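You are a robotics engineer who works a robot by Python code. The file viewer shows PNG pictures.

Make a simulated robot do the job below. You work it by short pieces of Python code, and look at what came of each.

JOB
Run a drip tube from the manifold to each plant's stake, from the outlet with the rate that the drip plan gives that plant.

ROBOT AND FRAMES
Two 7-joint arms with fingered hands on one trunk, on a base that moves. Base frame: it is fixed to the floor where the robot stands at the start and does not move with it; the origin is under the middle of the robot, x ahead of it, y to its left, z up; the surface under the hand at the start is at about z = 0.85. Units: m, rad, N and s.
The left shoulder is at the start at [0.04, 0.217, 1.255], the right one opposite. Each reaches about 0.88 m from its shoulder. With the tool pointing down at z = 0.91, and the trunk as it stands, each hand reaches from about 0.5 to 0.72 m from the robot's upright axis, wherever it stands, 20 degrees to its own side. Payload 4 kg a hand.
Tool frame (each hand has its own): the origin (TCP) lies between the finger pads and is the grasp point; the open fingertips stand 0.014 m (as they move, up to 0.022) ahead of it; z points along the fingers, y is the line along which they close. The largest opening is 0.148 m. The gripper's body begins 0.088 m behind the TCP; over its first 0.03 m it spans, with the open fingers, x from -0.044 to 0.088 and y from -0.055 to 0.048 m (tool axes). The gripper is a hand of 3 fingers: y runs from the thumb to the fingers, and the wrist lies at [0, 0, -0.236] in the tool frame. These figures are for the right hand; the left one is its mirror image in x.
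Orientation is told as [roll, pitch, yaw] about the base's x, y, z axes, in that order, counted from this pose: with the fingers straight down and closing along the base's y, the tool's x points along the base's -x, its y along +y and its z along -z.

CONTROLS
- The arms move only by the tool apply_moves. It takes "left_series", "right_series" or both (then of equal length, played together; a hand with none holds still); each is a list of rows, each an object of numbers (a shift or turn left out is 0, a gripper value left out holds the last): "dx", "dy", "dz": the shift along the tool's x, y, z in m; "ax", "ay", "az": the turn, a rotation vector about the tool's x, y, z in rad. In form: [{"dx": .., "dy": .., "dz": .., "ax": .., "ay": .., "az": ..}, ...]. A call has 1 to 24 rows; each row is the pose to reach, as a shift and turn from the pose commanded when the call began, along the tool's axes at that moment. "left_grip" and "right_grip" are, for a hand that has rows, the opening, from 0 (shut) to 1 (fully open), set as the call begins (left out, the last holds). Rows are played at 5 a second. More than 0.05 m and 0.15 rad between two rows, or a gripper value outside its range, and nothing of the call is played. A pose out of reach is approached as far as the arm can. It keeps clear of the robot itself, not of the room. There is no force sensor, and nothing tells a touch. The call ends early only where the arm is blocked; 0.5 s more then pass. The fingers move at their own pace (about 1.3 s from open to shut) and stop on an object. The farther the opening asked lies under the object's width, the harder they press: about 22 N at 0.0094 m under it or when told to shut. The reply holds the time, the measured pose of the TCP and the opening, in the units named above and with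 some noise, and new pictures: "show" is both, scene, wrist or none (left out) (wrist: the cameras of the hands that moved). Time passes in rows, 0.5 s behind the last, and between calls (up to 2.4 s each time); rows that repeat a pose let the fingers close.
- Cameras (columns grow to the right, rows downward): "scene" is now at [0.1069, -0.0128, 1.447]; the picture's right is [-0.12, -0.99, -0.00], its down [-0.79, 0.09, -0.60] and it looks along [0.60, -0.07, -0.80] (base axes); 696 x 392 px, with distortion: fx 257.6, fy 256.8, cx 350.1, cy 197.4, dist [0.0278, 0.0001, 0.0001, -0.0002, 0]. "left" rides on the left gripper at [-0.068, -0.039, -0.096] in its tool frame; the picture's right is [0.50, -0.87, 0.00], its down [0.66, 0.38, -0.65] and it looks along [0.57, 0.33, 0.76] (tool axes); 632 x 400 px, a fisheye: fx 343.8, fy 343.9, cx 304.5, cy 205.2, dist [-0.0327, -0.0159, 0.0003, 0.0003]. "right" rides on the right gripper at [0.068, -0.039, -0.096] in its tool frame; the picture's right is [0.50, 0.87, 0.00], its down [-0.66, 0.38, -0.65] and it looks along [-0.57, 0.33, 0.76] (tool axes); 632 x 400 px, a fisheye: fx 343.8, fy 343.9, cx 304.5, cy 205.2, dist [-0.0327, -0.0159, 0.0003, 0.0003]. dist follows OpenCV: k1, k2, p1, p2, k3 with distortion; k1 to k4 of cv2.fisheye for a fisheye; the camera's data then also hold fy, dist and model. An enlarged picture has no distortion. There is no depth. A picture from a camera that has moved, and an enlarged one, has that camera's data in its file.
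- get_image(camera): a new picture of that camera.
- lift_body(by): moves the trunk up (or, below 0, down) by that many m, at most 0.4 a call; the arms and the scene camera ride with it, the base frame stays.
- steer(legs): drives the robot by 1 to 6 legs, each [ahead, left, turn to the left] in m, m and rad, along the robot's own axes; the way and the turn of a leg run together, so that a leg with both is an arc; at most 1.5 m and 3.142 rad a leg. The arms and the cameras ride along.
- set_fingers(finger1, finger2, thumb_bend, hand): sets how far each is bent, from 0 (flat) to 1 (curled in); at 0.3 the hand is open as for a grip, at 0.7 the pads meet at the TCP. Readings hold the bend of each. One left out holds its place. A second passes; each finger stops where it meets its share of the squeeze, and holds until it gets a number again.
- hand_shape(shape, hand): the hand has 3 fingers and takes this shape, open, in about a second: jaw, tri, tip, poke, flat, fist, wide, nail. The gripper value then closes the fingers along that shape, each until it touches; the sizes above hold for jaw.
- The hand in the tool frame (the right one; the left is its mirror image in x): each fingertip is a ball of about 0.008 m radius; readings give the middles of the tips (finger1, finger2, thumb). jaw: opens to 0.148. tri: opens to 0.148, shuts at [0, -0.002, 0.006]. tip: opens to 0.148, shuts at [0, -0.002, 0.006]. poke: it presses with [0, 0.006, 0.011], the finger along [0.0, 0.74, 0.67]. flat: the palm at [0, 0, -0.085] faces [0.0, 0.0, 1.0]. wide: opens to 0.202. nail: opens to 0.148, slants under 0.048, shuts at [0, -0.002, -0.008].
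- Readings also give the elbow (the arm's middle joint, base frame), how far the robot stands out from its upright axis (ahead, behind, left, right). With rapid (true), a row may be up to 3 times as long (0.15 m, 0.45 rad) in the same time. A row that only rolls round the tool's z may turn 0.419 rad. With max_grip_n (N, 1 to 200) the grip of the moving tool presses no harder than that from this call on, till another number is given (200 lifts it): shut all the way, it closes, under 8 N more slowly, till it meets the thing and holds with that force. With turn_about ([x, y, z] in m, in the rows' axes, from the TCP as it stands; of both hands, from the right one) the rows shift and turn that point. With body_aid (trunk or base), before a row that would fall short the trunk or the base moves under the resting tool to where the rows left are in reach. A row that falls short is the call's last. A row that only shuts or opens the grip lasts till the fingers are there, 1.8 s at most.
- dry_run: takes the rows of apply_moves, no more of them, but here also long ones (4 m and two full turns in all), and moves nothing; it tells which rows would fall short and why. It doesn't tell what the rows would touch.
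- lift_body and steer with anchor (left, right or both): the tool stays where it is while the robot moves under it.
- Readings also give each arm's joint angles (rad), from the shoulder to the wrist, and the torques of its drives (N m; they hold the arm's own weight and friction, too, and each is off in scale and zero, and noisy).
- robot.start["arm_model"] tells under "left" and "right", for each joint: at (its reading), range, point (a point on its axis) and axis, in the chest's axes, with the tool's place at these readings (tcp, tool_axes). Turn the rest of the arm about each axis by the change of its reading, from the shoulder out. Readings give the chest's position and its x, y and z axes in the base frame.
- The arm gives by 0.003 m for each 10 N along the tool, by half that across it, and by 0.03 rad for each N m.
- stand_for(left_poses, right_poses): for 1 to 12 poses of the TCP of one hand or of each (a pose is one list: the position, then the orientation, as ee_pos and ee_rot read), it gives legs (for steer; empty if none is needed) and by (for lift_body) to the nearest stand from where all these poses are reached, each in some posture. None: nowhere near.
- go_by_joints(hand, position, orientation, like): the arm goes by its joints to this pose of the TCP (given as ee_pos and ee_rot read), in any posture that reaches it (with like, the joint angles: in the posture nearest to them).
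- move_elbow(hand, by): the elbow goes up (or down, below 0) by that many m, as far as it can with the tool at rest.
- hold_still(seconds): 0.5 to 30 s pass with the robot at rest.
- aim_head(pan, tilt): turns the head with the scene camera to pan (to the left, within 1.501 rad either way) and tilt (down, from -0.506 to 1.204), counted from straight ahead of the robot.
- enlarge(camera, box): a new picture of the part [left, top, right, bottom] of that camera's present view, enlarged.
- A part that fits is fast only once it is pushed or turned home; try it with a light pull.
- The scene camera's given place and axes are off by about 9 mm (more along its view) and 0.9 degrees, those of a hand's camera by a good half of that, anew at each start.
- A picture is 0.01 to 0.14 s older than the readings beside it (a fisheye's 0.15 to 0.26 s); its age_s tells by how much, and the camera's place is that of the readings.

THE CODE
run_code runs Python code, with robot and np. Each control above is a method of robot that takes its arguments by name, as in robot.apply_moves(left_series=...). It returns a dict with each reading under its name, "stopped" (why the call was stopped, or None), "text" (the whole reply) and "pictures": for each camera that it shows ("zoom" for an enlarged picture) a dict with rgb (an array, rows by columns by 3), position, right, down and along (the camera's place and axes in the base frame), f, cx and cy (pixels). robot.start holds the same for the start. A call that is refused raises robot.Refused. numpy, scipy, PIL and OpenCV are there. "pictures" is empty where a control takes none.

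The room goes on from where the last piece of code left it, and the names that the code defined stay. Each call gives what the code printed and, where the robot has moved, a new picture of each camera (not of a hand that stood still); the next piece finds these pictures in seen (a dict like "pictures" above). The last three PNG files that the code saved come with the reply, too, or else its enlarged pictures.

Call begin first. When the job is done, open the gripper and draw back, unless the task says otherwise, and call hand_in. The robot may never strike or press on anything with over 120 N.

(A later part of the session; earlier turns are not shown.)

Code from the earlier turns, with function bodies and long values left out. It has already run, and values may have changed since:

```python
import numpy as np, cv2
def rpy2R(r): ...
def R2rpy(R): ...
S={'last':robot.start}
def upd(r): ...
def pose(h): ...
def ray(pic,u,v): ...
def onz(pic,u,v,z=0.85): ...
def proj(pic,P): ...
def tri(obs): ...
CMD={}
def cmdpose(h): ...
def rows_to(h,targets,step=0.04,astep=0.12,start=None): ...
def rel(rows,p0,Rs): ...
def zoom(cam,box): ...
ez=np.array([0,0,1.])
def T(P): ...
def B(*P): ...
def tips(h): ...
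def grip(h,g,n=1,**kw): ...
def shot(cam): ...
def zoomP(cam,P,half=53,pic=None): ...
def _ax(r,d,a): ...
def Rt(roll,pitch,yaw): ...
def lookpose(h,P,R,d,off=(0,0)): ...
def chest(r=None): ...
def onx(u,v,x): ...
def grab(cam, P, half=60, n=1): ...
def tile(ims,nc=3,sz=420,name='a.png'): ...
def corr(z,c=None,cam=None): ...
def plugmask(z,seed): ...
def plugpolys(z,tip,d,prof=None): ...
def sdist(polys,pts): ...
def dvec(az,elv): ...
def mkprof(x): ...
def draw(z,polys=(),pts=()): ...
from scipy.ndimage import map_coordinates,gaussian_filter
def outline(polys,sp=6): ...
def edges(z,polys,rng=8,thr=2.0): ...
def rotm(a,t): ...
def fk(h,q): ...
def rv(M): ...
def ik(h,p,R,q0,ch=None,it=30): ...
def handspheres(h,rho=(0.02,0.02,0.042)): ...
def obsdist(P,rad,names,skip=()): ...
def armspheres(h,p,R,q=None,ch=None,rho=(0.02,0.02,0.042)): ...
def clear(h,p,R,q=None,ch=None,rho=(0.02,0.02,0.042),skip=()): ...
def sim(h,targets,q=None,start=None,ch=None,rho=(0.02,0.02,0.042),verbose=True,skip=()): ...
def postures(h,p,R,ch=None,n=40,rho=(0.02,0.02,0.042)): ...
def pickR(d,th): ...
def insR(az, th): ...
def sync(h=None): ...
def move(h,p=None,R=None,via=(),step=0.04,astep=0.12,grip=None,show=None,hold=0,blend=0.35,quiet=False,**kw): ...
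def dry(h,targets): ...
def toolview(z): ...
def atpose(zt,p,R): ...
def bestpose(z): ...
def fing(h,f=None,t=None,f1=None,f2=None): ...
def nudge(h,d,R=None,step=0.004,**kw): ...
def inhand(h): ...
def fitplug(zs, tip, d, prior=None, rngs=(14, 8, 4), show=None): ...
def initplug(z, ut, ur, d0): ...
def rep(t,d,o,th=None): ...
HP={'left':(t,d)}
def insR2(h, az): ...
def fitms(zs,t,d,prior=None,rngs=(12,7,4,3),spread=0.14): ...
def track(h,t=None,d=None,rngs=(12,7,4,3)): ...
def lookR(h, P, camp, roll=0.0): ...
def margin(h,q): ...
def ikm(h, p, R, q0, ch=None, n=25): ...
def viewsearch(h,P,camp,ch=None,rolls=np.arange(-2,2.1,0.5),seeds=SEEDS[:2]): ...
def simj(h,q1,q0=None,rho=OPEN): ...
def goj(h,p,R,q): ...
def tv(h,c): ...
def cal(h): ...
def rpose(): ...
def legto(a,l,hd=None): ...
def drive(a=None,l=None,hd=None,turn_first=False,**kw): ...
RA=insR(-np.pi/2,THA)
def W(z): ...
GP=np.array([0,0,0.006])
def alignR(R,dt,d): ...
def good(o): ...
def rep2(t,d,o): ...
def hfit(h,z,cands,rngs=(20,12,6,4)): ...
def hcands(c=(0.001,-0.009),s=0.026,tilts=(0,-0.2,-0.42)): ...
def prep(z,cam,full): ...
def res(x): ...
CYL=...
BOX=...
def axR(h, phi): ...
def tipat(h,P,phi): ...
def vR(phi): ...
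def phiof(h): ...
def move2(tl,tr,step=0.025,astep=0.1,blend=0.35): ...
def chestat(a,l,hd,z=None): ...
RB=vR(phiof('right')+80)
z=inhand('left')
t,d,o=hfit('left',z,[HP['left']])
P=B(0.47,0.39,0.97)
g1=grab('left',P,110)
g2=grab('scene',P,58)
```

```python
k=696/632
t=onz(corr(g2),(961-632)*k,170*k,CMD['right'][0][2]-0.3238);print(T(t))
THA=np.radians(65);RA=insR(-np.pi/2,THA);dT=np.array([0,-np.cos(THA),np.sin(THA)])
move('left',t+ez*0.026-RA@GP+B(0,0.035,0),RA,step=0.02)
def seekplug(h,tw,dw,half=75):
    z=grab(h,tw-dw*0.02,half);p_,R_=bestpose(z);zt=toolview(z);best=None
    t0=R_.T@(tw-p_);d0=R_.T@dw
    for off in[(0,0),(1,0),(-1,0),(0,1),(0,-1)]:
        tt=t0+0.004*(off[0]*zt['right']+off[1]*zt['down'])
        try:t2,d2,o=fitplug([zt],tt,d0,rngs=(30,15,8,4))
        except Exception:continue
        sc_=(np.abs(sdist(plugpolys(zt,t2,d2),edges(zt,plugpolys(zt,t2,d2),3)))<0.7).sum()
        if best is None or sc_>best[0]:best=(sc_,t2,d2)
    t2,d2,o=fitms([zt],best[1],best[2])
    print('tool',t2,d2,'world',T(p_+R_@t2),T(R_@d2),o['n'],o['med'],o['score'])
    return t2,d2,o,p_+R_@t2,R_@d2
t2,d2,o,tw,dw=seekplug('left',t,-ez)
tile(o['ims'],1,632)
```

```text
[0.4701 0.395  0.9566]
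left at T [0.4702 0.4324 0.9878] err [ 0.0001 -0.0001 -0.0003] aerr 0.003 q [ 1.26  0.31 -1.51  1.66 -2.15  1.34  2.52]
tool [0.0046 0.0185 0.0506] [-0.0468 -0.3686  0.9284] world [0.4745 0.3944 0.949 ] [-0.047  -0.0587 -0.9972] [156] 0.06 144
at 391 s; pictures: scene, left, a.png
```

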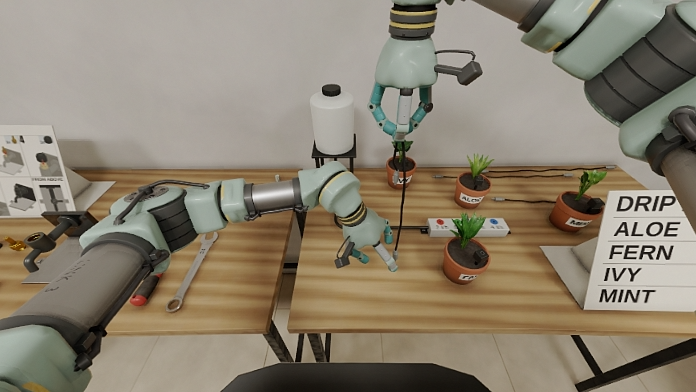

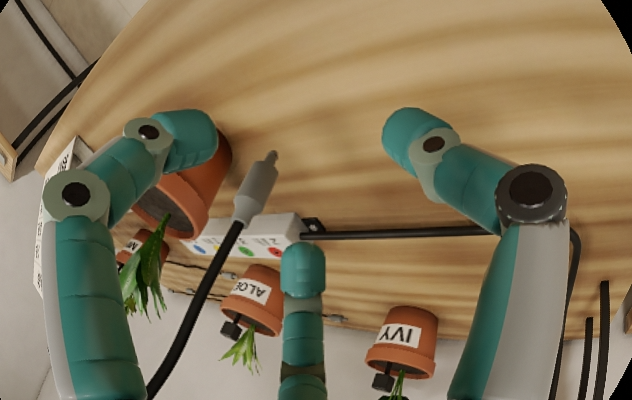

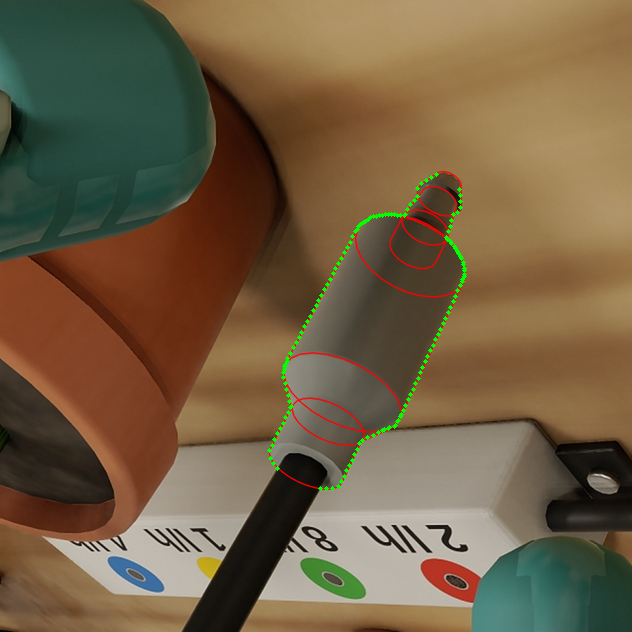

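```python
def centre(h,t2,d2,s=0.026,c=(0,-0.002)):
    dl=(t2-d2*s)-np.array([c[0],c[1],0.006]);nudge(h,CMD[h][1]@dl,step=0.008,quiet=True);upd(robot.hold_still(seconds=1));return t2-dl
t2=centre('left',t2,d2)
z=inhand('left');t2,d2,o=hfit('left',z,[(t2,d2)],rngs=(30,15,8,4));rep2(t2,d2,o);ims=o['ims']
assert good(o)
t2=centre('left',t2,d2)
fing('left',0.6,0.648);upd(robot.hold_still(seconds=1))
z=inhand('left');t2,d2,o=hfit('left',z,[(t2,d2)],rngs=(30,15,8,4));rep2(t2,d2,o);ims+=o['ims']
fing('left',0.665);upd(robot.hold_still(seconds=1))
z=inhand('left');t2,d2,o=hfit('left',z,[(t2,d2)],rngs=(30,15,8,4));rep2(t2,d2,o);ims+=o['ims']
tile(ims,3,500)
```

```text
tip [ 0.0008 -0.006   0.0323] tilt x,y [ -2.3 -20.7] at tips s 0.0281 xy [0.0019 0.0039] [149] 0.37 136
left bend [0.6, 0.6, 0.65] [[-0.0231, 0.0129, 0.0062], [0.0228, 0.0131, 0.0066], [0.0003, -0.0182, 0.0055]]
tip [ 0.0015 -0.0046  0.0332] tilt x,y [ -2.2 -20.2] at tips s 0.029 xy [0.0026 0.0054] [148] 0.47 122
left bend [0.66, 0.65, 0.65] [[-0.0143, 0.0076, 0.0063], [0.0141, 0.0076, 0.0061], [0.0003, -0.0182, 0.0055]]
tip [-0.0016 -0.0064  0.0324] tilt x,y [ -3.9 -20.9] at tips s 0.0283 xy [0.0003 0.0037] [135] 0.47 108
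at 399 s; pictures: scene, left, a.png
```

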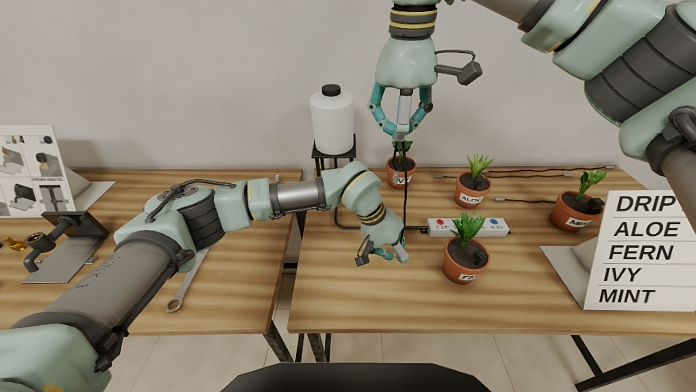

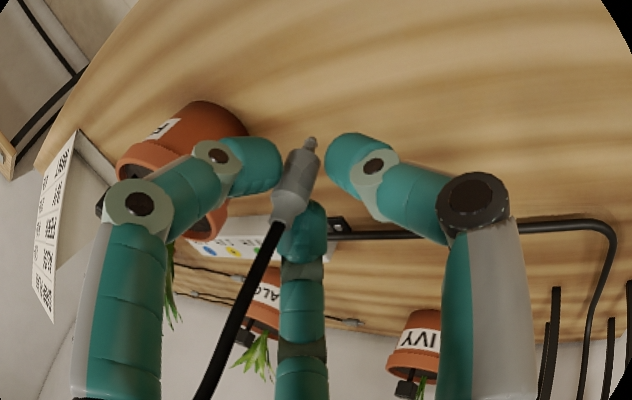

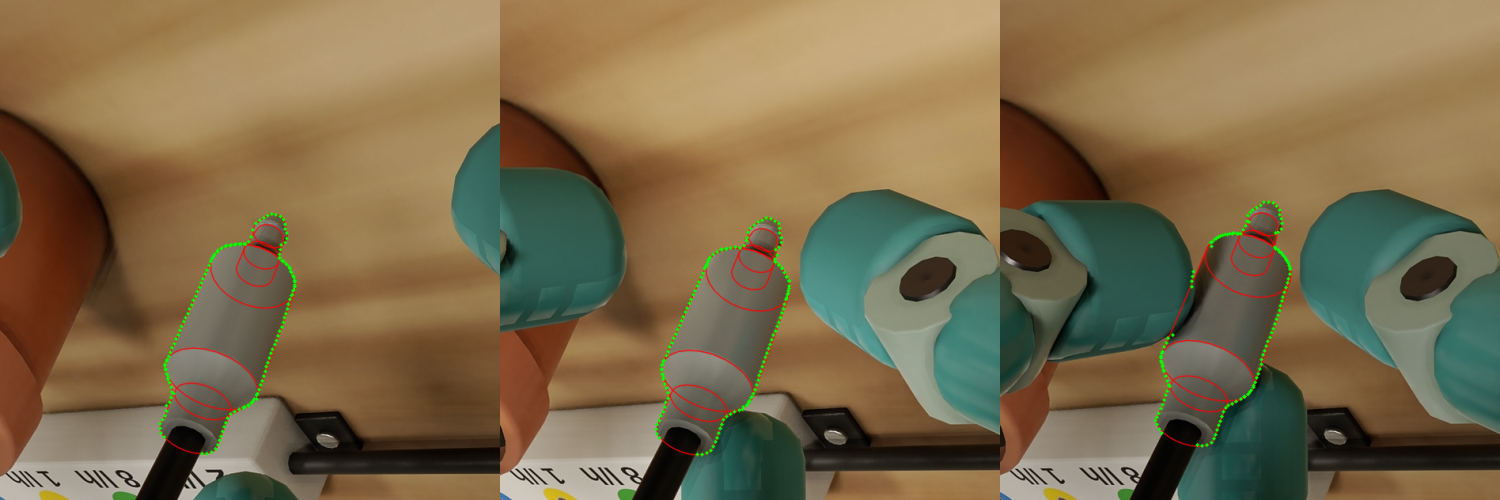

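```python
ims=[]
for f in (0.678,0.69):
    fing('left',f);upd(robot.hold_still(seconds=1));tips('left')
    z=inhand('left');t2,d2,o=hfit('left',z,[(t2,d2),(t2-[0,0.004,0],d2)],rngs=(30,15,8,4));rep2(t2,d2,o);ims+=o['ims']
tile(ims,2,600)
```

```text
left bend [0.67, 0.67, 0.65] [[-0.0122, 0.0059, 0.0062], [0.0104, 0.0061, 0.0058], [0.0003, -0.0182, 0.0055]]
left fingers 0.013 [0.67, 0.67, 0.65] [[-0.0122, 0.0059, 0.0062], [0.0113, 0.0061, 0.0052], [0.0003, -0.0182, 0.0055]]
tip [-0.0004 -0.0093  0.031 ] tilt x,y [ -0.8 -22.9] at tips s 0.0272 xy [-0.      0.0013] [128] 0.44 96
left bend [0.67, 0.67, 0.65] [[-0.0116, 0.0052, 0.0077], [0.0113, 0.0038, 0.008], [0.0003, -0.0182, 0.0055]]
left fingers 0.0107 [0.7, 0.68, 0.63] [[-0.0079, 0.0055, 0.0051], [0.0107, 0.0046, 0.0078], [-0.0002, -0.0202, 0.0051]]
tip [ 0.0023 -0.0106  0.0305] tilt x,y [-15.2 -39.1] at tips s 0.0335 xy [0.0111 0.0105] [74] 1.08 30
at 405 s; pictures: scene, left, a.png
```

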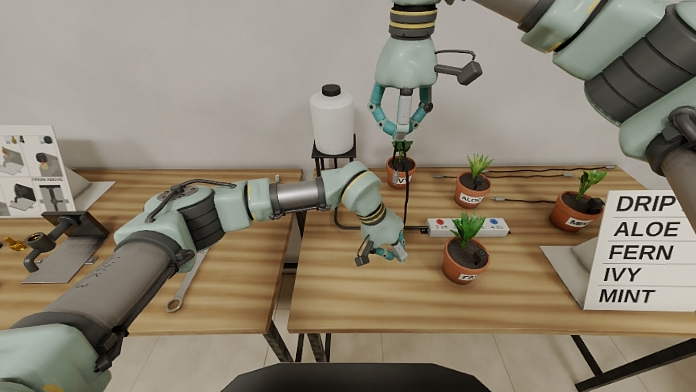

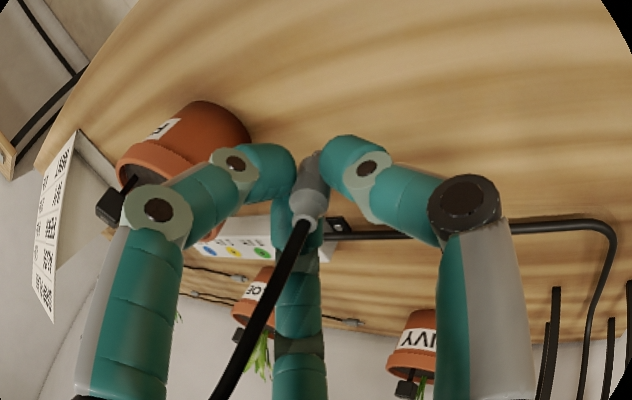

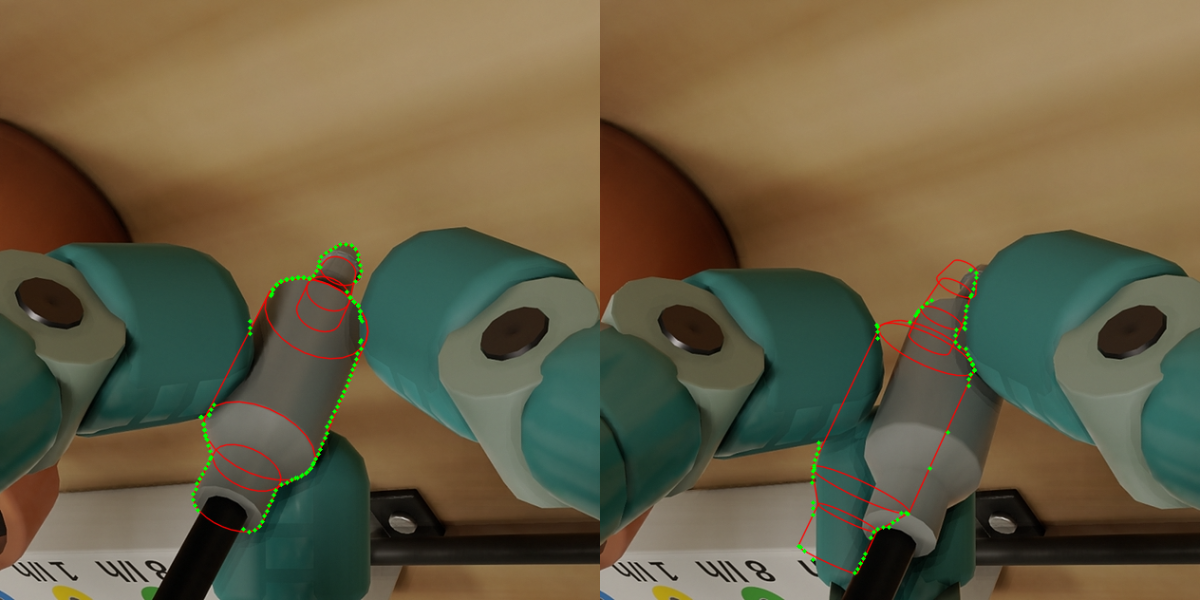

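```python
def look(h,cands=None,rngs=(30,15,8,4)):
    z=inhand(h);t,d,o=hfit(h,z,cands or hcands((0.001,-0.004)),rngs);rep2(t,d,o);S['im']=o['ims'][0];return t,d,o
def wait(s): upd(robot.hold_still(seconds=s))
fing('left',0.58,0.56)
p0,R0_=CMD['left'];THA=np.radians(61);RA=insR(-np.pi/2,THA)
move('left',p0+B(0,0.012,0),RA);wait(2)
t2,d2,o=look('left',[(np.array([0.001,-0.008,0.033]),[0,-0.43,0.9])]);ims=[S['im']];assert good(o)
t2=centre('left',t2,d2,0.025,(0,-0.005));fing('left',t=0.64);wait(1)
t2,d2,o=look('left',[(t2,d2)]);ims+=[S['im']]
for f,th in((0.66,None),(0.685,None),(None,0.658),(None,0.672)):
    fing('left',f,th);wait(1);tips('left');t2,d2,o=look('left',[(t2,d2)]+hcands((0.001,-0.004),0.025,(0,-0.25)));ims+=[S['im']]
tile(ims,3,500)
```

```text
left bend [0.57, 0.57, 0.56] [[-0.0262, 0.0162, 0.0057], [0.0269, 0.0164, 0.0062], [0.0002, -0.0336, 0.0059]]
left at T [0.4778 0.4038 0.9821] err [ 0.0001  0.0007 -0.0004] aerr 0.004 q [ 1.22  0.26 -1.48  1.59 -2.14  1.28  2.49]
tip [-0.0006 -0.0044  0.034 ] tilt x,y [ -2.  -24.3] at tips s 0.0308 xy [0.0005 0.0083] [152] 0.27 144
left bend [0.57, 0.57, 0.64] [[-0.0281, 0.0157, 0.0062], [0.0286, 0.0162, 0.006], [0.0, -0.0196, 0.0062]]
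tip [-0.0024 -0.0131  0.0305] tilt x,y [ -2.5 -24.2] at tips s 0.0269 xy [-0.0012 -0.0021] [130] 0.43 114
left bend [0.66, 0.66, 0.64] [[-0.0138, 0.0085, 0.0063], [0.0141, 0.008, 0.0051], [0.0, -0.0196, 0.0062]]
left fingers 0.0144 [0.66, 0.66, 0.64] [[-0.0127, 0.0079, 0.0056], [0.0141, 0.008, 0.0051], [0.0, -0.0196, 0.0062]]
tip [-0.0025 -0.0131  0.0304] tilt x,y [ -2.6 -24.1] at tips s 0.0267 xy [-0.0013 -0.0022] [130] 0.47 113
left bend [0.69, 0.69, 0.63] [[-0.0087, 0.0066, 0.0054], [0.0087, 0.0053, 0.0057], [0.0, -0.0196, 0.0062]]
left fingers 0.0121 [0.68, 0.7, 0.63] [[-0.01, 0.0074, 0.0051], [0.0081, 0.0068, 0.0036], [0.0009, -0.0181, 0.0047]]
tip [ 0.0001 -0.0107  0.0294] tilt x,y [  1.4 -16.3] at tips s 0.0244 xy [-0.0005 -0.0038] [126] 0.48 103
left bend [0.68, 0.67, 0.65] [[-0.0105, 0.0026, 0.0061], [0.0113, 0.0079, 0.0059], [0.0005, -0.0155, 0.0051]]
left fingers 0.0062 [0.68, 0.67, 0.65] [[-0.0105, 0.0026, 0.0061], [0.0114, 0.0087, 0.0044], [0.0005, -0.0155, 0.0051]]
tip [ 0.003  -0.0076  0.0304] tilt x,y [  2.7 -14. ] at tips s 0.0252 xy [ 0.0018 -0.0015] [96] 0.49 74
left bend [0.72, 0.64, 0.67] [[-0.0032, 0.0006, 0.0034], [0.0116, 0.017, 0.0057], [-0.0005, -0.0141, 0.0057]]
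left fingers 0.0061 [0.69, 0.68, 0.67] [[-0.0088, 0.0059, 0.0047], [0.0103, 0.0062, 0.0057], [0.0001, -0.0135, 0.0057]]
tip [-0.0151 -0.0103  0.0265] tilt x,y [-57.6 -20.2] at tips s 0.0499 xy [0.0271 0.0069] [30] 0.72 18
at 426 s; pictures: scene, left, a.png
```

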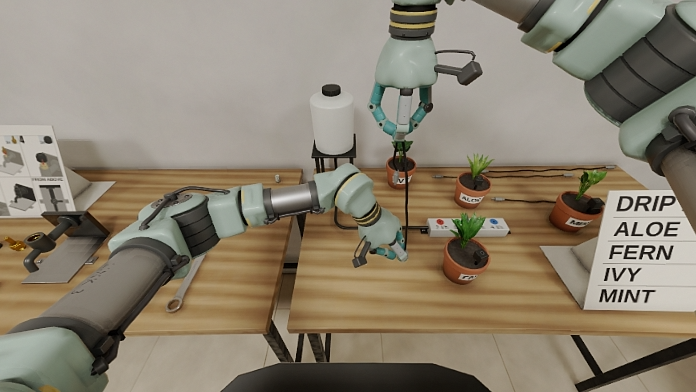

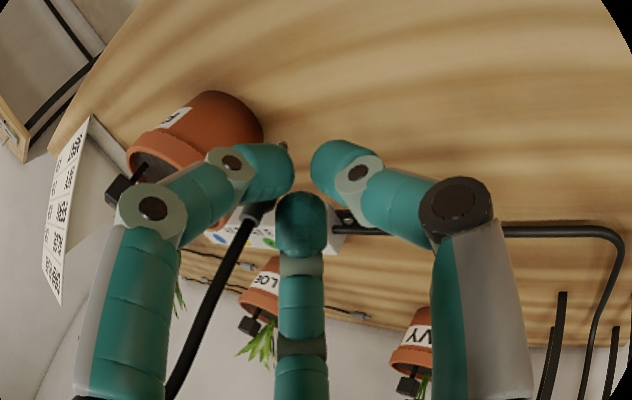

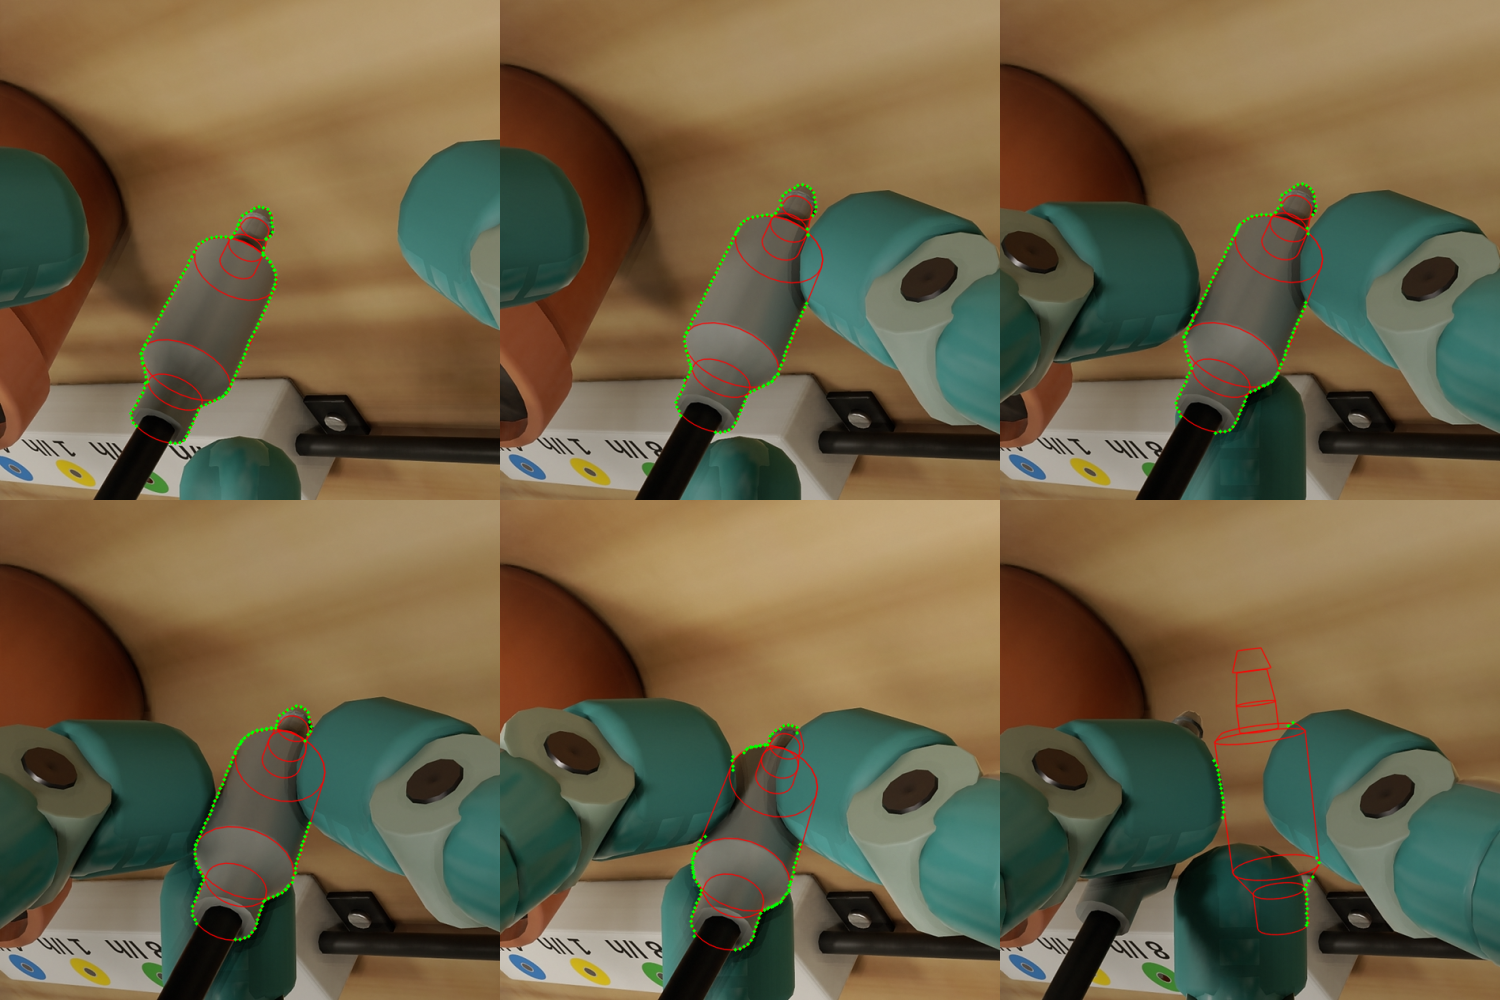

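```python
fing('left',0.56,0.56);wait(1.5);fing('left',t=0.64);wait(1)
t2,d2,o=look('left',[(np.array([-0.002,-0.013,0.0305]),[-0.04,-0.41,0.91])]);ims=[S['im']];assert good(o)
fing('left',0.66);fing('left',0.683);wait(1.5);tips('left')
t2,d2,o=look('left',[(t2,d2)]+hcands((0.0,-0.004),0.025,(-0.25,)));ims+=[S['im']]
pA,RA_=CMD['left'];pB,RB_=CMD['right']
def chk():
    global t2,d2,o
    tips('left');t2,d2,o=look('left',[(t2,d2)],(12,7,4,3));ims.append(S['im']);return good(o)
move2((pA+ez*0.06,RA_),(pB+B(0,-0.08,0.0),RB_),step=0.012)
if chk():
    HP['left']=(t2,d2)
    move2(tipat('left',B(0.47,0.44,1.06),270),(B(0.50,0.25,1.26),RB_),step=0.012,astep=0.05)
    if chk(): wait(8);chk()
tile(ims,3,500)
```

```text
left bend [0.56, 0.57, 0.56] [[-0.0292, 0.0158, 0.0062], [0.0273, 0.0158, 0.0064], [-0.0007, -0.0342, 0.0058]]
left bend [0.56, 0.56, 0.64] [[-0.0288, 0.017, 0.0053], [0.0292, 0.0167, 0.0058], [-0.0005, -0.0191, 0.0061]]
tip [-0.0037 -0.0135  0.0301] tilt x,y [ -2.7 -24.1] at tips s 0.0265 xy [-0.0025 -0.0026] [131] 0.47 118
left bend [0.66, 0.65, 0.64] [[-0.0134, 0.0085, 0.0063], [0.0144, 0.0086, 0.0064], [-0.0005, -0.0191, 0.0061]]
left bend [0.69, 0.67, 0.64] [[-0.0086, 0.0051, 0.0045], [0.0101, 0.0063, 0.0064], [0.0001, -0.0199, 0.0059]]
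left fingers 0.0111 [0.67, 0.67, 0.65] [[-0.0111, 0.0061, 0.0059], [0.0101, 0.0069, 0.0062], [0.0008, -0.0167, 0.0059]]
tip [-0.001  -0.0107  0.0295] tilt x,y [ -1.7 -17.9] at tips s 0.0247 xy [-0.0002 -0.0031] [126] 0.53 90
left at T [0.4787 0.3919 1.0412] phi 270 q [ 1.33  0.24 -1.45  1.63 -2.08  1.36  2.53]
right at T [0.5219 0.34   1.2798] phi 115 q [ 1.86  0.49 -1.39  1.46 -2.3   2.46  1.2 ]
left fingers 0.0125 [0.68, 0.68, 0.65] [[-0.0111, 0.0061, 0.0059], [0.0107, 0.0058, 0.0061], [-0.0001, -0.0186, 0.0058]]
tip [-0.0023 -0.0117  0.0265] tilt x,y [-16.1 -29.7] at tips s 0.0249 xy [0.0046 0.0006] [34] 0.67 18
at 439 s; pictures: scene, right, left, a.png
```

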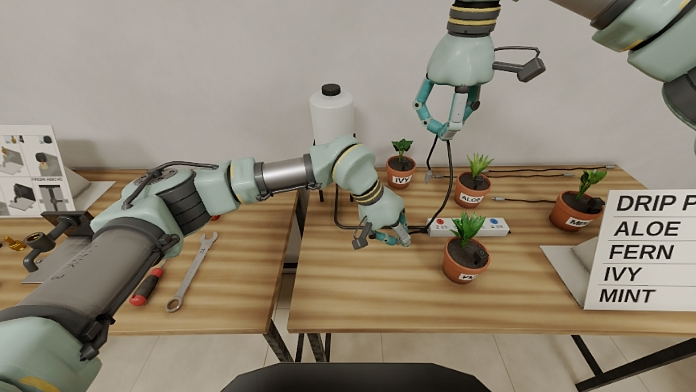

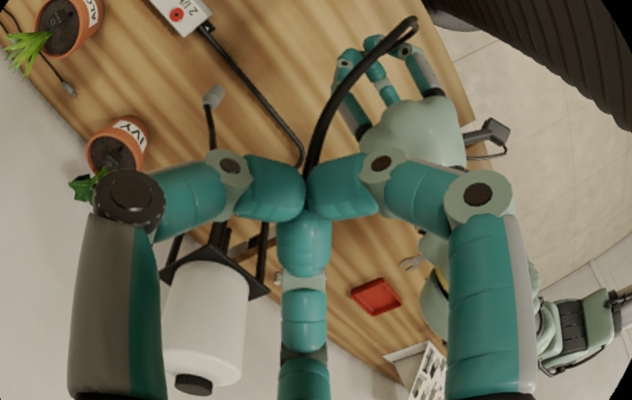

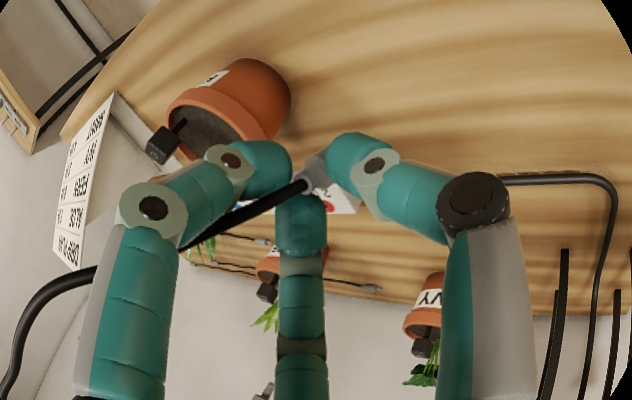

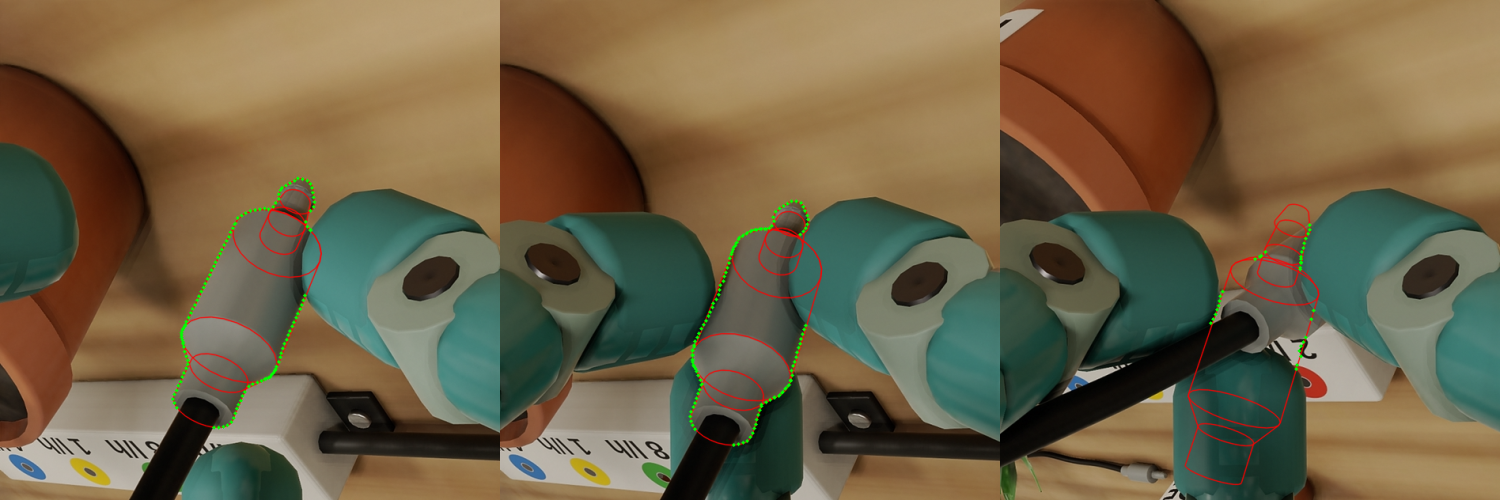

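```python
def reset_hang():
    fing('left',0.52,0.52)
    move2((pA,RA_),(pB,RB_),step=0.015);wait(2)
def stress():
    global ims
    move2((pA+ez*0.06,RA_),(pB+B(0,-0.08,0.0),RB_),step=0.012)
    if chk():
        HP['left']=(t2,d2)
        move2(tipat('left',B(0.47,0.44,1.06),270),(B(0.50,0.25,1.26),RB_),step=0.012,astep=0.05)
        if chk(): wait(8);chk()
reset_hang()
t2,d2,o=look('left',[(np.array([-0.002,-0.013,0.0305]),[-0.04,-0.41,0.91])]);ims=[];assert good(o)
t2=centre('left',t2,d2,0.024,(0,-0.005));pA,RA_=CMD['left']
fing('left',t=0.645);fing('left',0.655);wait(0.5)
t2,d2,o=look('left',[(t2,d2)]);ims+=[S['im']]
grip('left',0,n=8,max_grip_n=6);tips('left')
t2,d2,o=look('left',[(t2,d2)]+hcands((0.0,-0.002),0.025,(0,-0.25)));ims+=[S['im']]
wait(3)
if chk():stress()
tile(ims,3,500)
```

```text
left bend [0.52, 0.52, 0.52] [[-0.0348, 0.0209, 0.0063], [0.036, 0.0202, 0.006], [0.0004, -0.041, 0.0058]]
left at T [0.4771 0.3917 0.9815] phi 270 q [ 1.23  0.23 -1.49  1.57 -2.13  1.28  2.51]
right at T [0.5188 0.4192 1.2819] phi 115 q [ 1.85  0.31 -1.36  1.39 -2.3   2.45  1.32]
tip [-0.0029 -0.0144  0.0285] tilt x,y [ -2.3 -24.2] at tips s 0.0247 xy [-0.0019 -0.0042] [159] 0.19 133
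left bend [0.52, 0.52, 0.64] [[-0.0347, 0.0204, 0.0055], [0.036, 0.0202, 0.006], [0.0001, -0.0206, 0.0053]]
left bend [0.65, 0.65, 0.64] [[-0.0146, 0.0082, 0.0057], [0.0147, 0.0091, 0.0063], [-0.0004, -0.0191, 0.0066]]
tip [-0.0047 -0.0137  0.0211] tilt x,y [  9.  -10.5] at tips s 0.0155 xy [-0.0071 -0.0108] [50] 0.97 23
left tri 0.0002 [0.69, 0.71, 0.7] [[-0.006, 0.0036, 0.0073], [0.0045, 0.0032, 0.0054], [0.0007, -0.0079, 0.0071]]
tip [ 0.0134 -0.0093  0.044 ] tilt x,y [  2.2 -29. ] at tips s 0.0435 xy [0.0118 0.0118] [46] 0.76 27
left tri 0.0002 [0.7, 0.71, 0.7] [[-0.0074, 0.0021, 0.0066], [0.0045, 0.0032, 0.0054], [0.0003, -0.008, 0.0062]]
tip [ 0.0154 -0.0086  0.0466] tilt x,y [  1.6 -30.7] at tips s 0.0473 xy [0.0141 0.0156] [43] 0.5 30
at 455 s; pictures: scene, right, left, a.png
```

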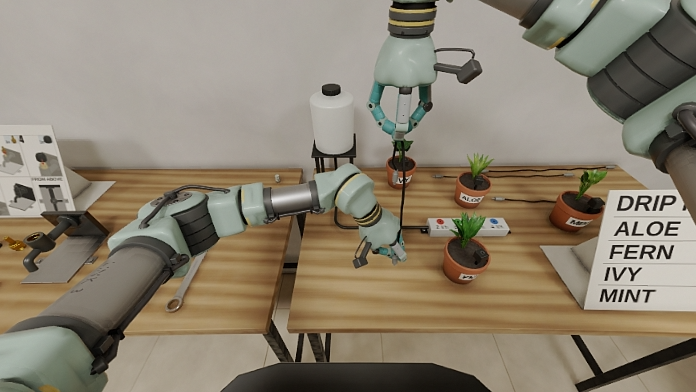

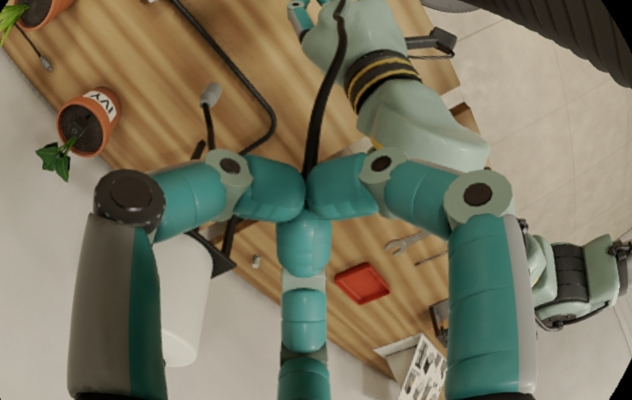

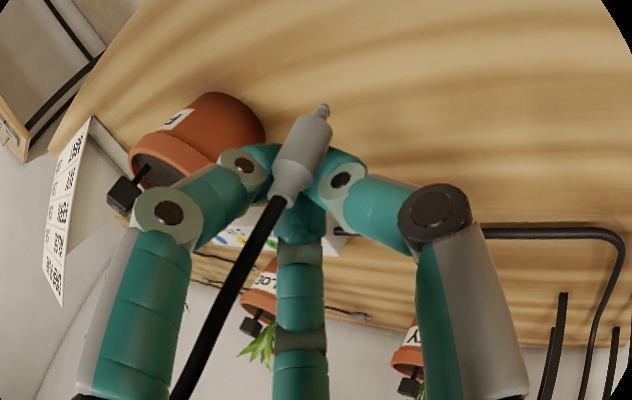

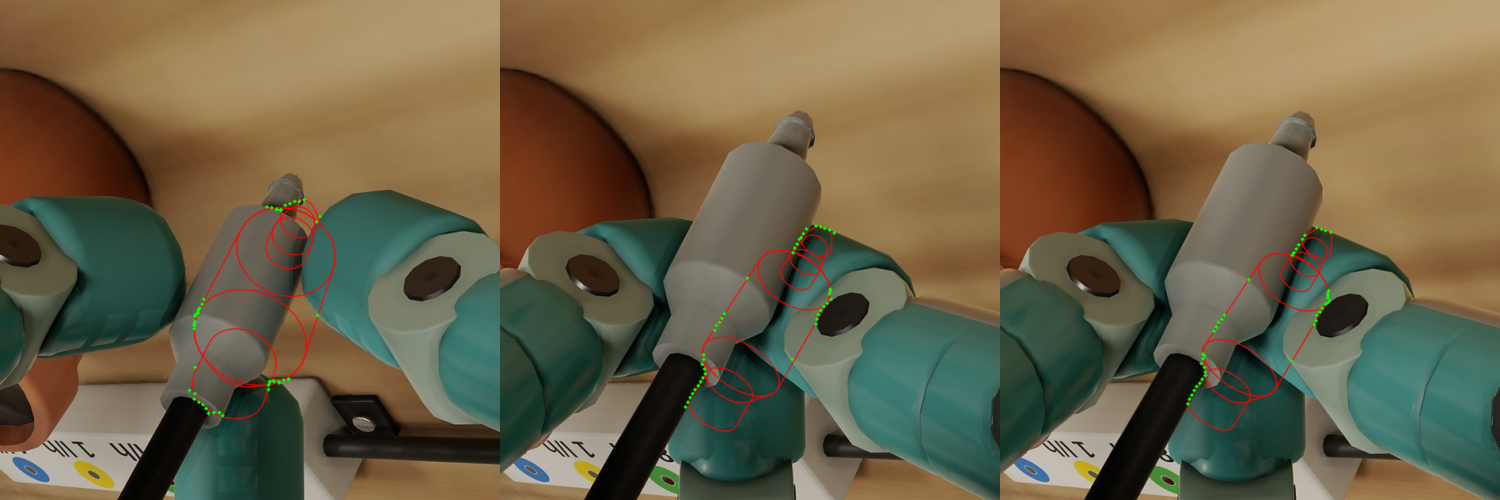

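```python
grip('left',0.3,n=6);wait(2.5)
c0=[(np.array([-0.001,-0.013,0.029]),[-0.04,-0.41,0.91])]
t2,d2,o=look('left',c0);ims=[];assert good(o)
t2=centre('left',t2,d2,0.024,(0.0005,0.0));wait(1)
t2,d2,o=look('left',[(t2,d2)]);pA,RA_=CMD['left']
grip('left',0.15,n=6,max_grip_n=5);wait(1);tips('left')
t2,d2,o=look('left',[(t2,d2)]);ims+=[S['im']]
grip('left',0,n=8,max_grip_n=5);tips('left')
t2,d2,o=look('left',[(t2,d2)]+hcands((0.0,-0.0),0.024,(0,-0.25)));ims+=[S['im']]
wait(3)
if chk():stress()
tile(ims,3,500)
```

```text
tip [ 0.0005 -0.0138  0.0385] tilt x,y [-24.  -43.5] at tips s 0.0541 xy [0.0225 0.0235] [39] 0.54 28
Traceback (most recent call last):
  File "code76", line 4, in <module>
    t2,d2,o=look('left',c0);ims=[];assert good(o)
                                          ~~~~^^^
AssertionError
at 460 s; pictures: scene, left, 559_zoom.png
```

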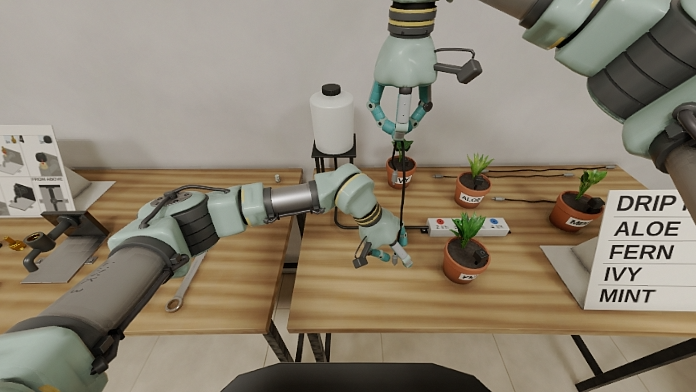

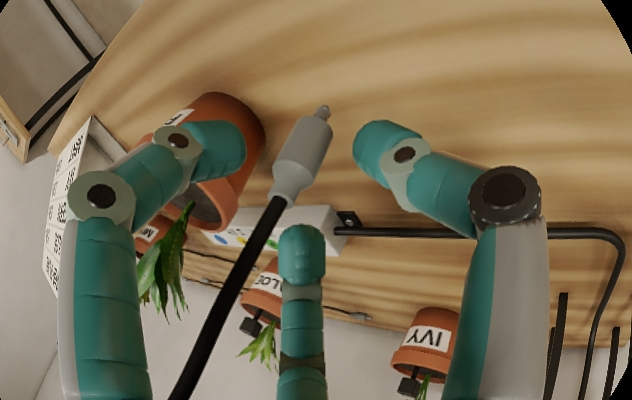

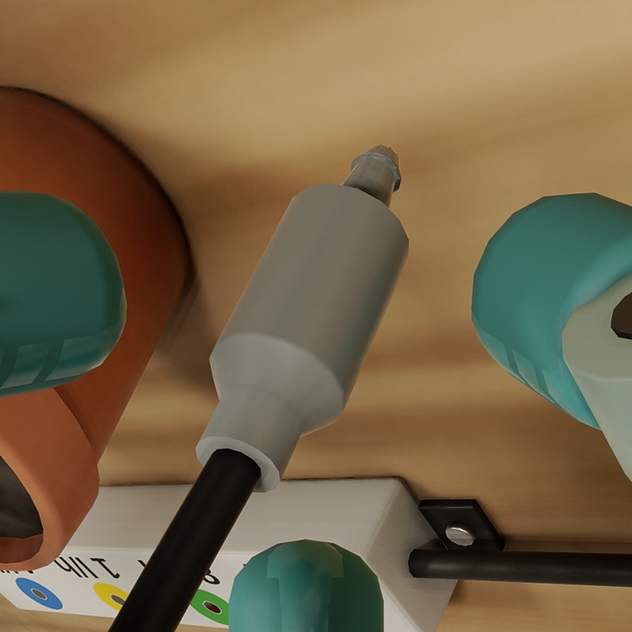

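```python
def coarse(zt,t,d,rad=200,depths=(-0.018,-0.012,-0.006,0,0.006,0.012,0.018)):
    im=gaussian_filter(zt['rgb'].astype(np.float32),(2.5,2.5,0));gx=np.gradient(im,axis=1);gy=np.gradient(im,axis=0)
    grey=(np.abs(im[...,0]-im[...,2])/(im.max(2)+1)<0.33)&(im.mean(2)>40)&(im[...,0]>0.9*im[...,1])
    H,Wd=im.shape[:2];o=zt['position'];c=t-d*0.022;w=(c-o)/np.linalg.norm(c-o);best=[]
    gs=np.arange(-rad,rad+1,4);dx,dy=[a.ravel() for a in np.meshgrid(gs,gs)]
    for dz in depths:
        tt=t+w*dz;P,N=outline(plugpolys(zt,tt,d),12);sc_=np.zeros(len(dx))
        for p,n in zip(P,N):
            x=np.clip((p[0]+dx).astype(int),0,Wd-1);y=np.clip((p[1]+dy).astype(int),0,H-1)
            g=np.linalg.norm(gx[y,x]*n[0]+gy[y,x]*n[1],axis=1);gt=np.linalg.norm(gx[y,x]*n[1]-gy[y,x]*n[0],axis=1)
            xi=np.clip((x-7*n[0]).astype(int),0,Wd-1);yi=np.clip((y-7*n[1]).astype(int),0,H-1)
            sc_+=np.clip(g-gt,0,3)*(0.3+0.7*grey[yi,xi])
        i=sc_.argmax();u=proj(zt,tt-d*0.022);_,w2=ray(zt,u[0]+dx[i],u[1]+dy[i])
        dep=(tt-d*0.022-o)@zt['along'];best.append((sc_[i]/len(P),o+w2*dep/(w2@zt['along'])+d*0.022))
    return [b[1] for b in sorted(best,key=lambda b:-b[0])[:2]]
def look(h,cands=None,rngs=(12,7,4,3),z=None):
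    z=z or inhand(h);cands=cands or hcands((0.001,-0.002));b=hfit(h,z,cands,rngs)
    if not good(b[2]):
        zt=toolview(z);c2=[]
        for t,d in cands:
            d=np.array(d,float)/np.linalg.norm(d);c2+=[(tt,d) for tt in coarse(zt,np.array(t,float),d)]
        b2=hfit(h,z,c2,(12,7,4,3))
        if b2[2]['score']>b[2]['score']:b=b2
    t,d,o=b;rep2(t,d,o);S['im']=o['ims'][0];return t,d,o
t2,d2,o=look('left',c0);ims=[S['im']];assert good(o)
for i in range(2):
    t2=centre('left',t2,d2,0.024,(0.0005,0.0));wait(1)
    t2,d2,o=look('left',[(t2,d2)]);ims+=[S['im']]
    if not good(o):break
tile(ims,3,500)
```

```text
tip [-0.0159 -0.0198  0.0231] tilt x,y [ -3.6 -25.3] at tips s 0.019 xy [-0.0146 -0.0116] [177] 0.34 157
tip [ 0.0148 -0.0149  0.0282] tilt x,y [ -2.1 -25.6] at tips s 0.0246 xy [ 0.0157 -0.0043] [147] 0.47 122
tip [-0.0015 -0.008   0.0278] tilt x,y [ -2.4 -25.5] at tips s 0.0242 xy [-0.0005  0.0024] [159] 0.05 142
at 467 s; pictures: scene, left, a.png
```

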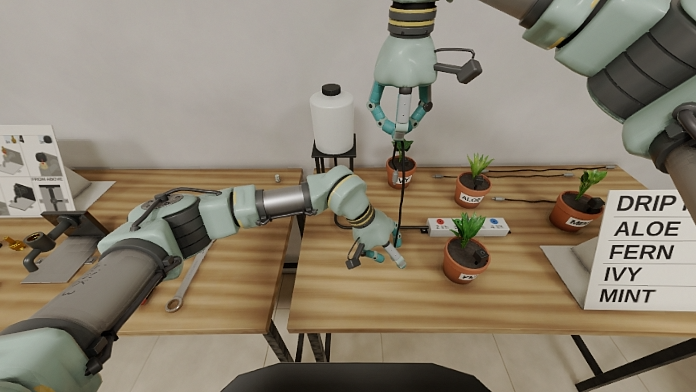

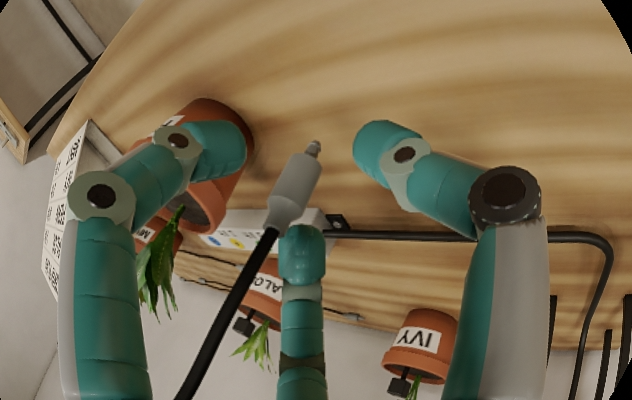

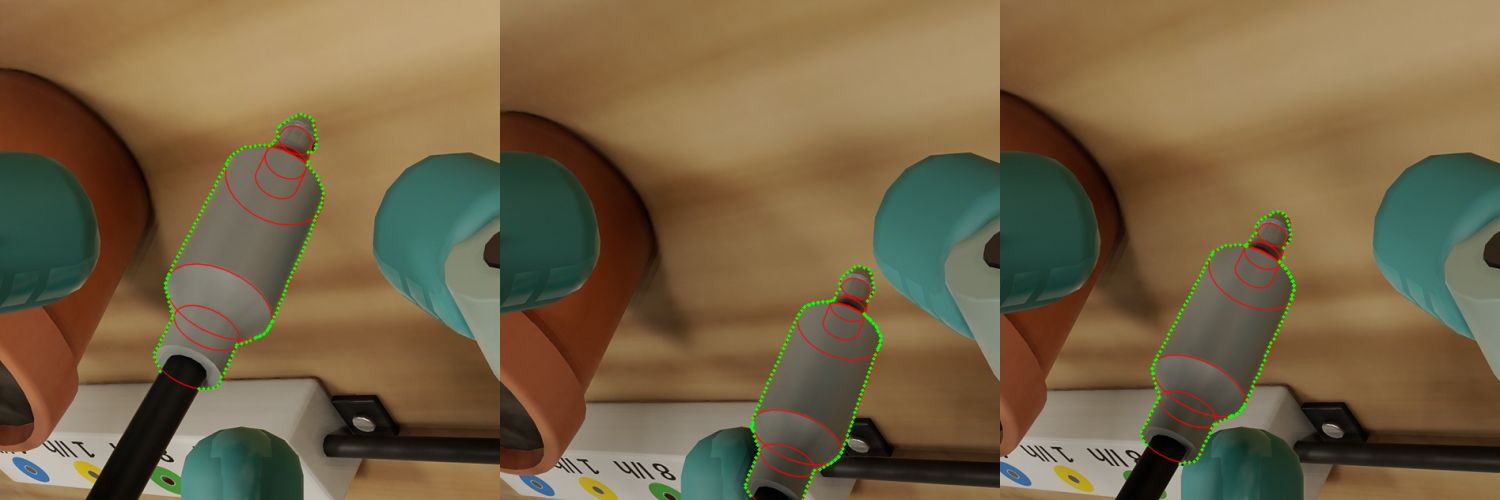

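```python
t2=centre('left',t2,d2,0.024,(0.0005,0.0));wait(1)
t2,d2,o=look('left',[(t2,d2)]);pA,RA_=CMD['left'];ims=[]
grip('left',0.15,n=6,max_grip_n=5);wait(1);tips('left')
t2,d2,o=look('left',[(t2,d2)]);ims+=[S['im']]
grip('left',0,n=8,max_grip_n=5);tips('left')
t2,d2,o=look('left',[(t2,d2)]+hcands((0.0,-0.0),0.024,(0,-0.25)));ims+=[S['im']]
wait(3)
if chk():stress()
tile(ims,3,500)
```

```text
tip [-0.001  -0.0102  0.0273] tilt x,y [ -2.4 -25.4] at tips s 0.0237 xy [-0.     -0.0001] [158] 0.07 144
left tri 0.0217 [0.64, 0.64, 0.64] [[-0.0157, 0.0091, 0.0063], [0.0173, 0.009, 0.0059], [0.0005, -0.0192, 0.0062]]
tip [-0.001  -0.0102  0.0274] tilt x,y [ -2.6 -25.6] at tips s 0.0238 xy [0.0001 0.0001] [146] 0.41 127
left tri 0.0105 [0.67, 0.67, 0.68] [[-0.0119, 0.0065, 0.0059], [0.0117, 0.007, 0.0045], [0.0006, -0.0111, 0.0054]]
tip [-0.0007 -0.0039  0.0288] tilt x,y [ -0.7 -13.5] at tips s 0.0235 xy [-0.0004  0.0015] [95] 0.4 81
left tri 0.0094 [0.67, 0.67, 0.68] [[-0.0121, 0.0082, 0.0067], [0.011, 0.0073, 0.0054], [0.0006, -0.0111, 0.0054]]
tip [-0.0012 -0.0043  0.0293] tilt x,y [ -2.6 -15.7] at tips s 0.0242 xy [-0.0001  0.0022] [99] 0.34 81
left at T [0.4736 0.4011 1.0399] phi 270 q [ 1.32  0.27 -1.44  1.66 -2.09  1.36  2.53]
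right at T [0.5195 0.3388 1.2789] phi 115 q [ 1.86  0.5  -1.4   1.47 -2.27  2.44  1.23]
left tri 0.0106 [0.67, 0.67, 0.67] [[-0.0121, 0.0066, 0.0061], [0.011, 0.0073, 0.0054], [0.0, -0.012, 0.0044]]
tip [-0.0006 -0.0047  0.0288] tilt x,y [ -0.1 -15.5] at tips s 0.0236 xy [-0.0006  0.0016] [98] 0.2 84
left at T [0.4705 0.4432 1.0887] phi 270 q [ 1.52  0.26 -1.52  1.7  -2.05  1.61  2.53]
right at T [0.499  0.2483 1.2603] phi 115 q [ 1.86  0.73 -1.44  1.61 -2.25  2.4   1.14]
left tri 0.0106 [0.67, 0.67, 0.67] [[-0.0121, 0.0066, 0.0061], [0.011, 0.0073, 0.0054], [0.0, -0.012, 0.0044]]
tip [-0.001  -0.0051  0.0286] tilt x,y [ -0.8 -16.5] at tips s 0.0235 xy [-0.0007  0.0016] [102] 0.48 88
left tri 0.012 [0.67, 0.68, 0.67] [[-0.0122, 0.0072, 0.0039], [0.0114, 0.0069, 0.0047], [0.0, -0.012, 0.0044]]
tip [-0.0007 -0.0045  0.0283] tilt x,y [ -0.4 -14.2] at tips s 0.0231 xy [-0.0005  0.0012] [100] 0.44 88
at 492 s; pictures: scene, right, left, a.png
```

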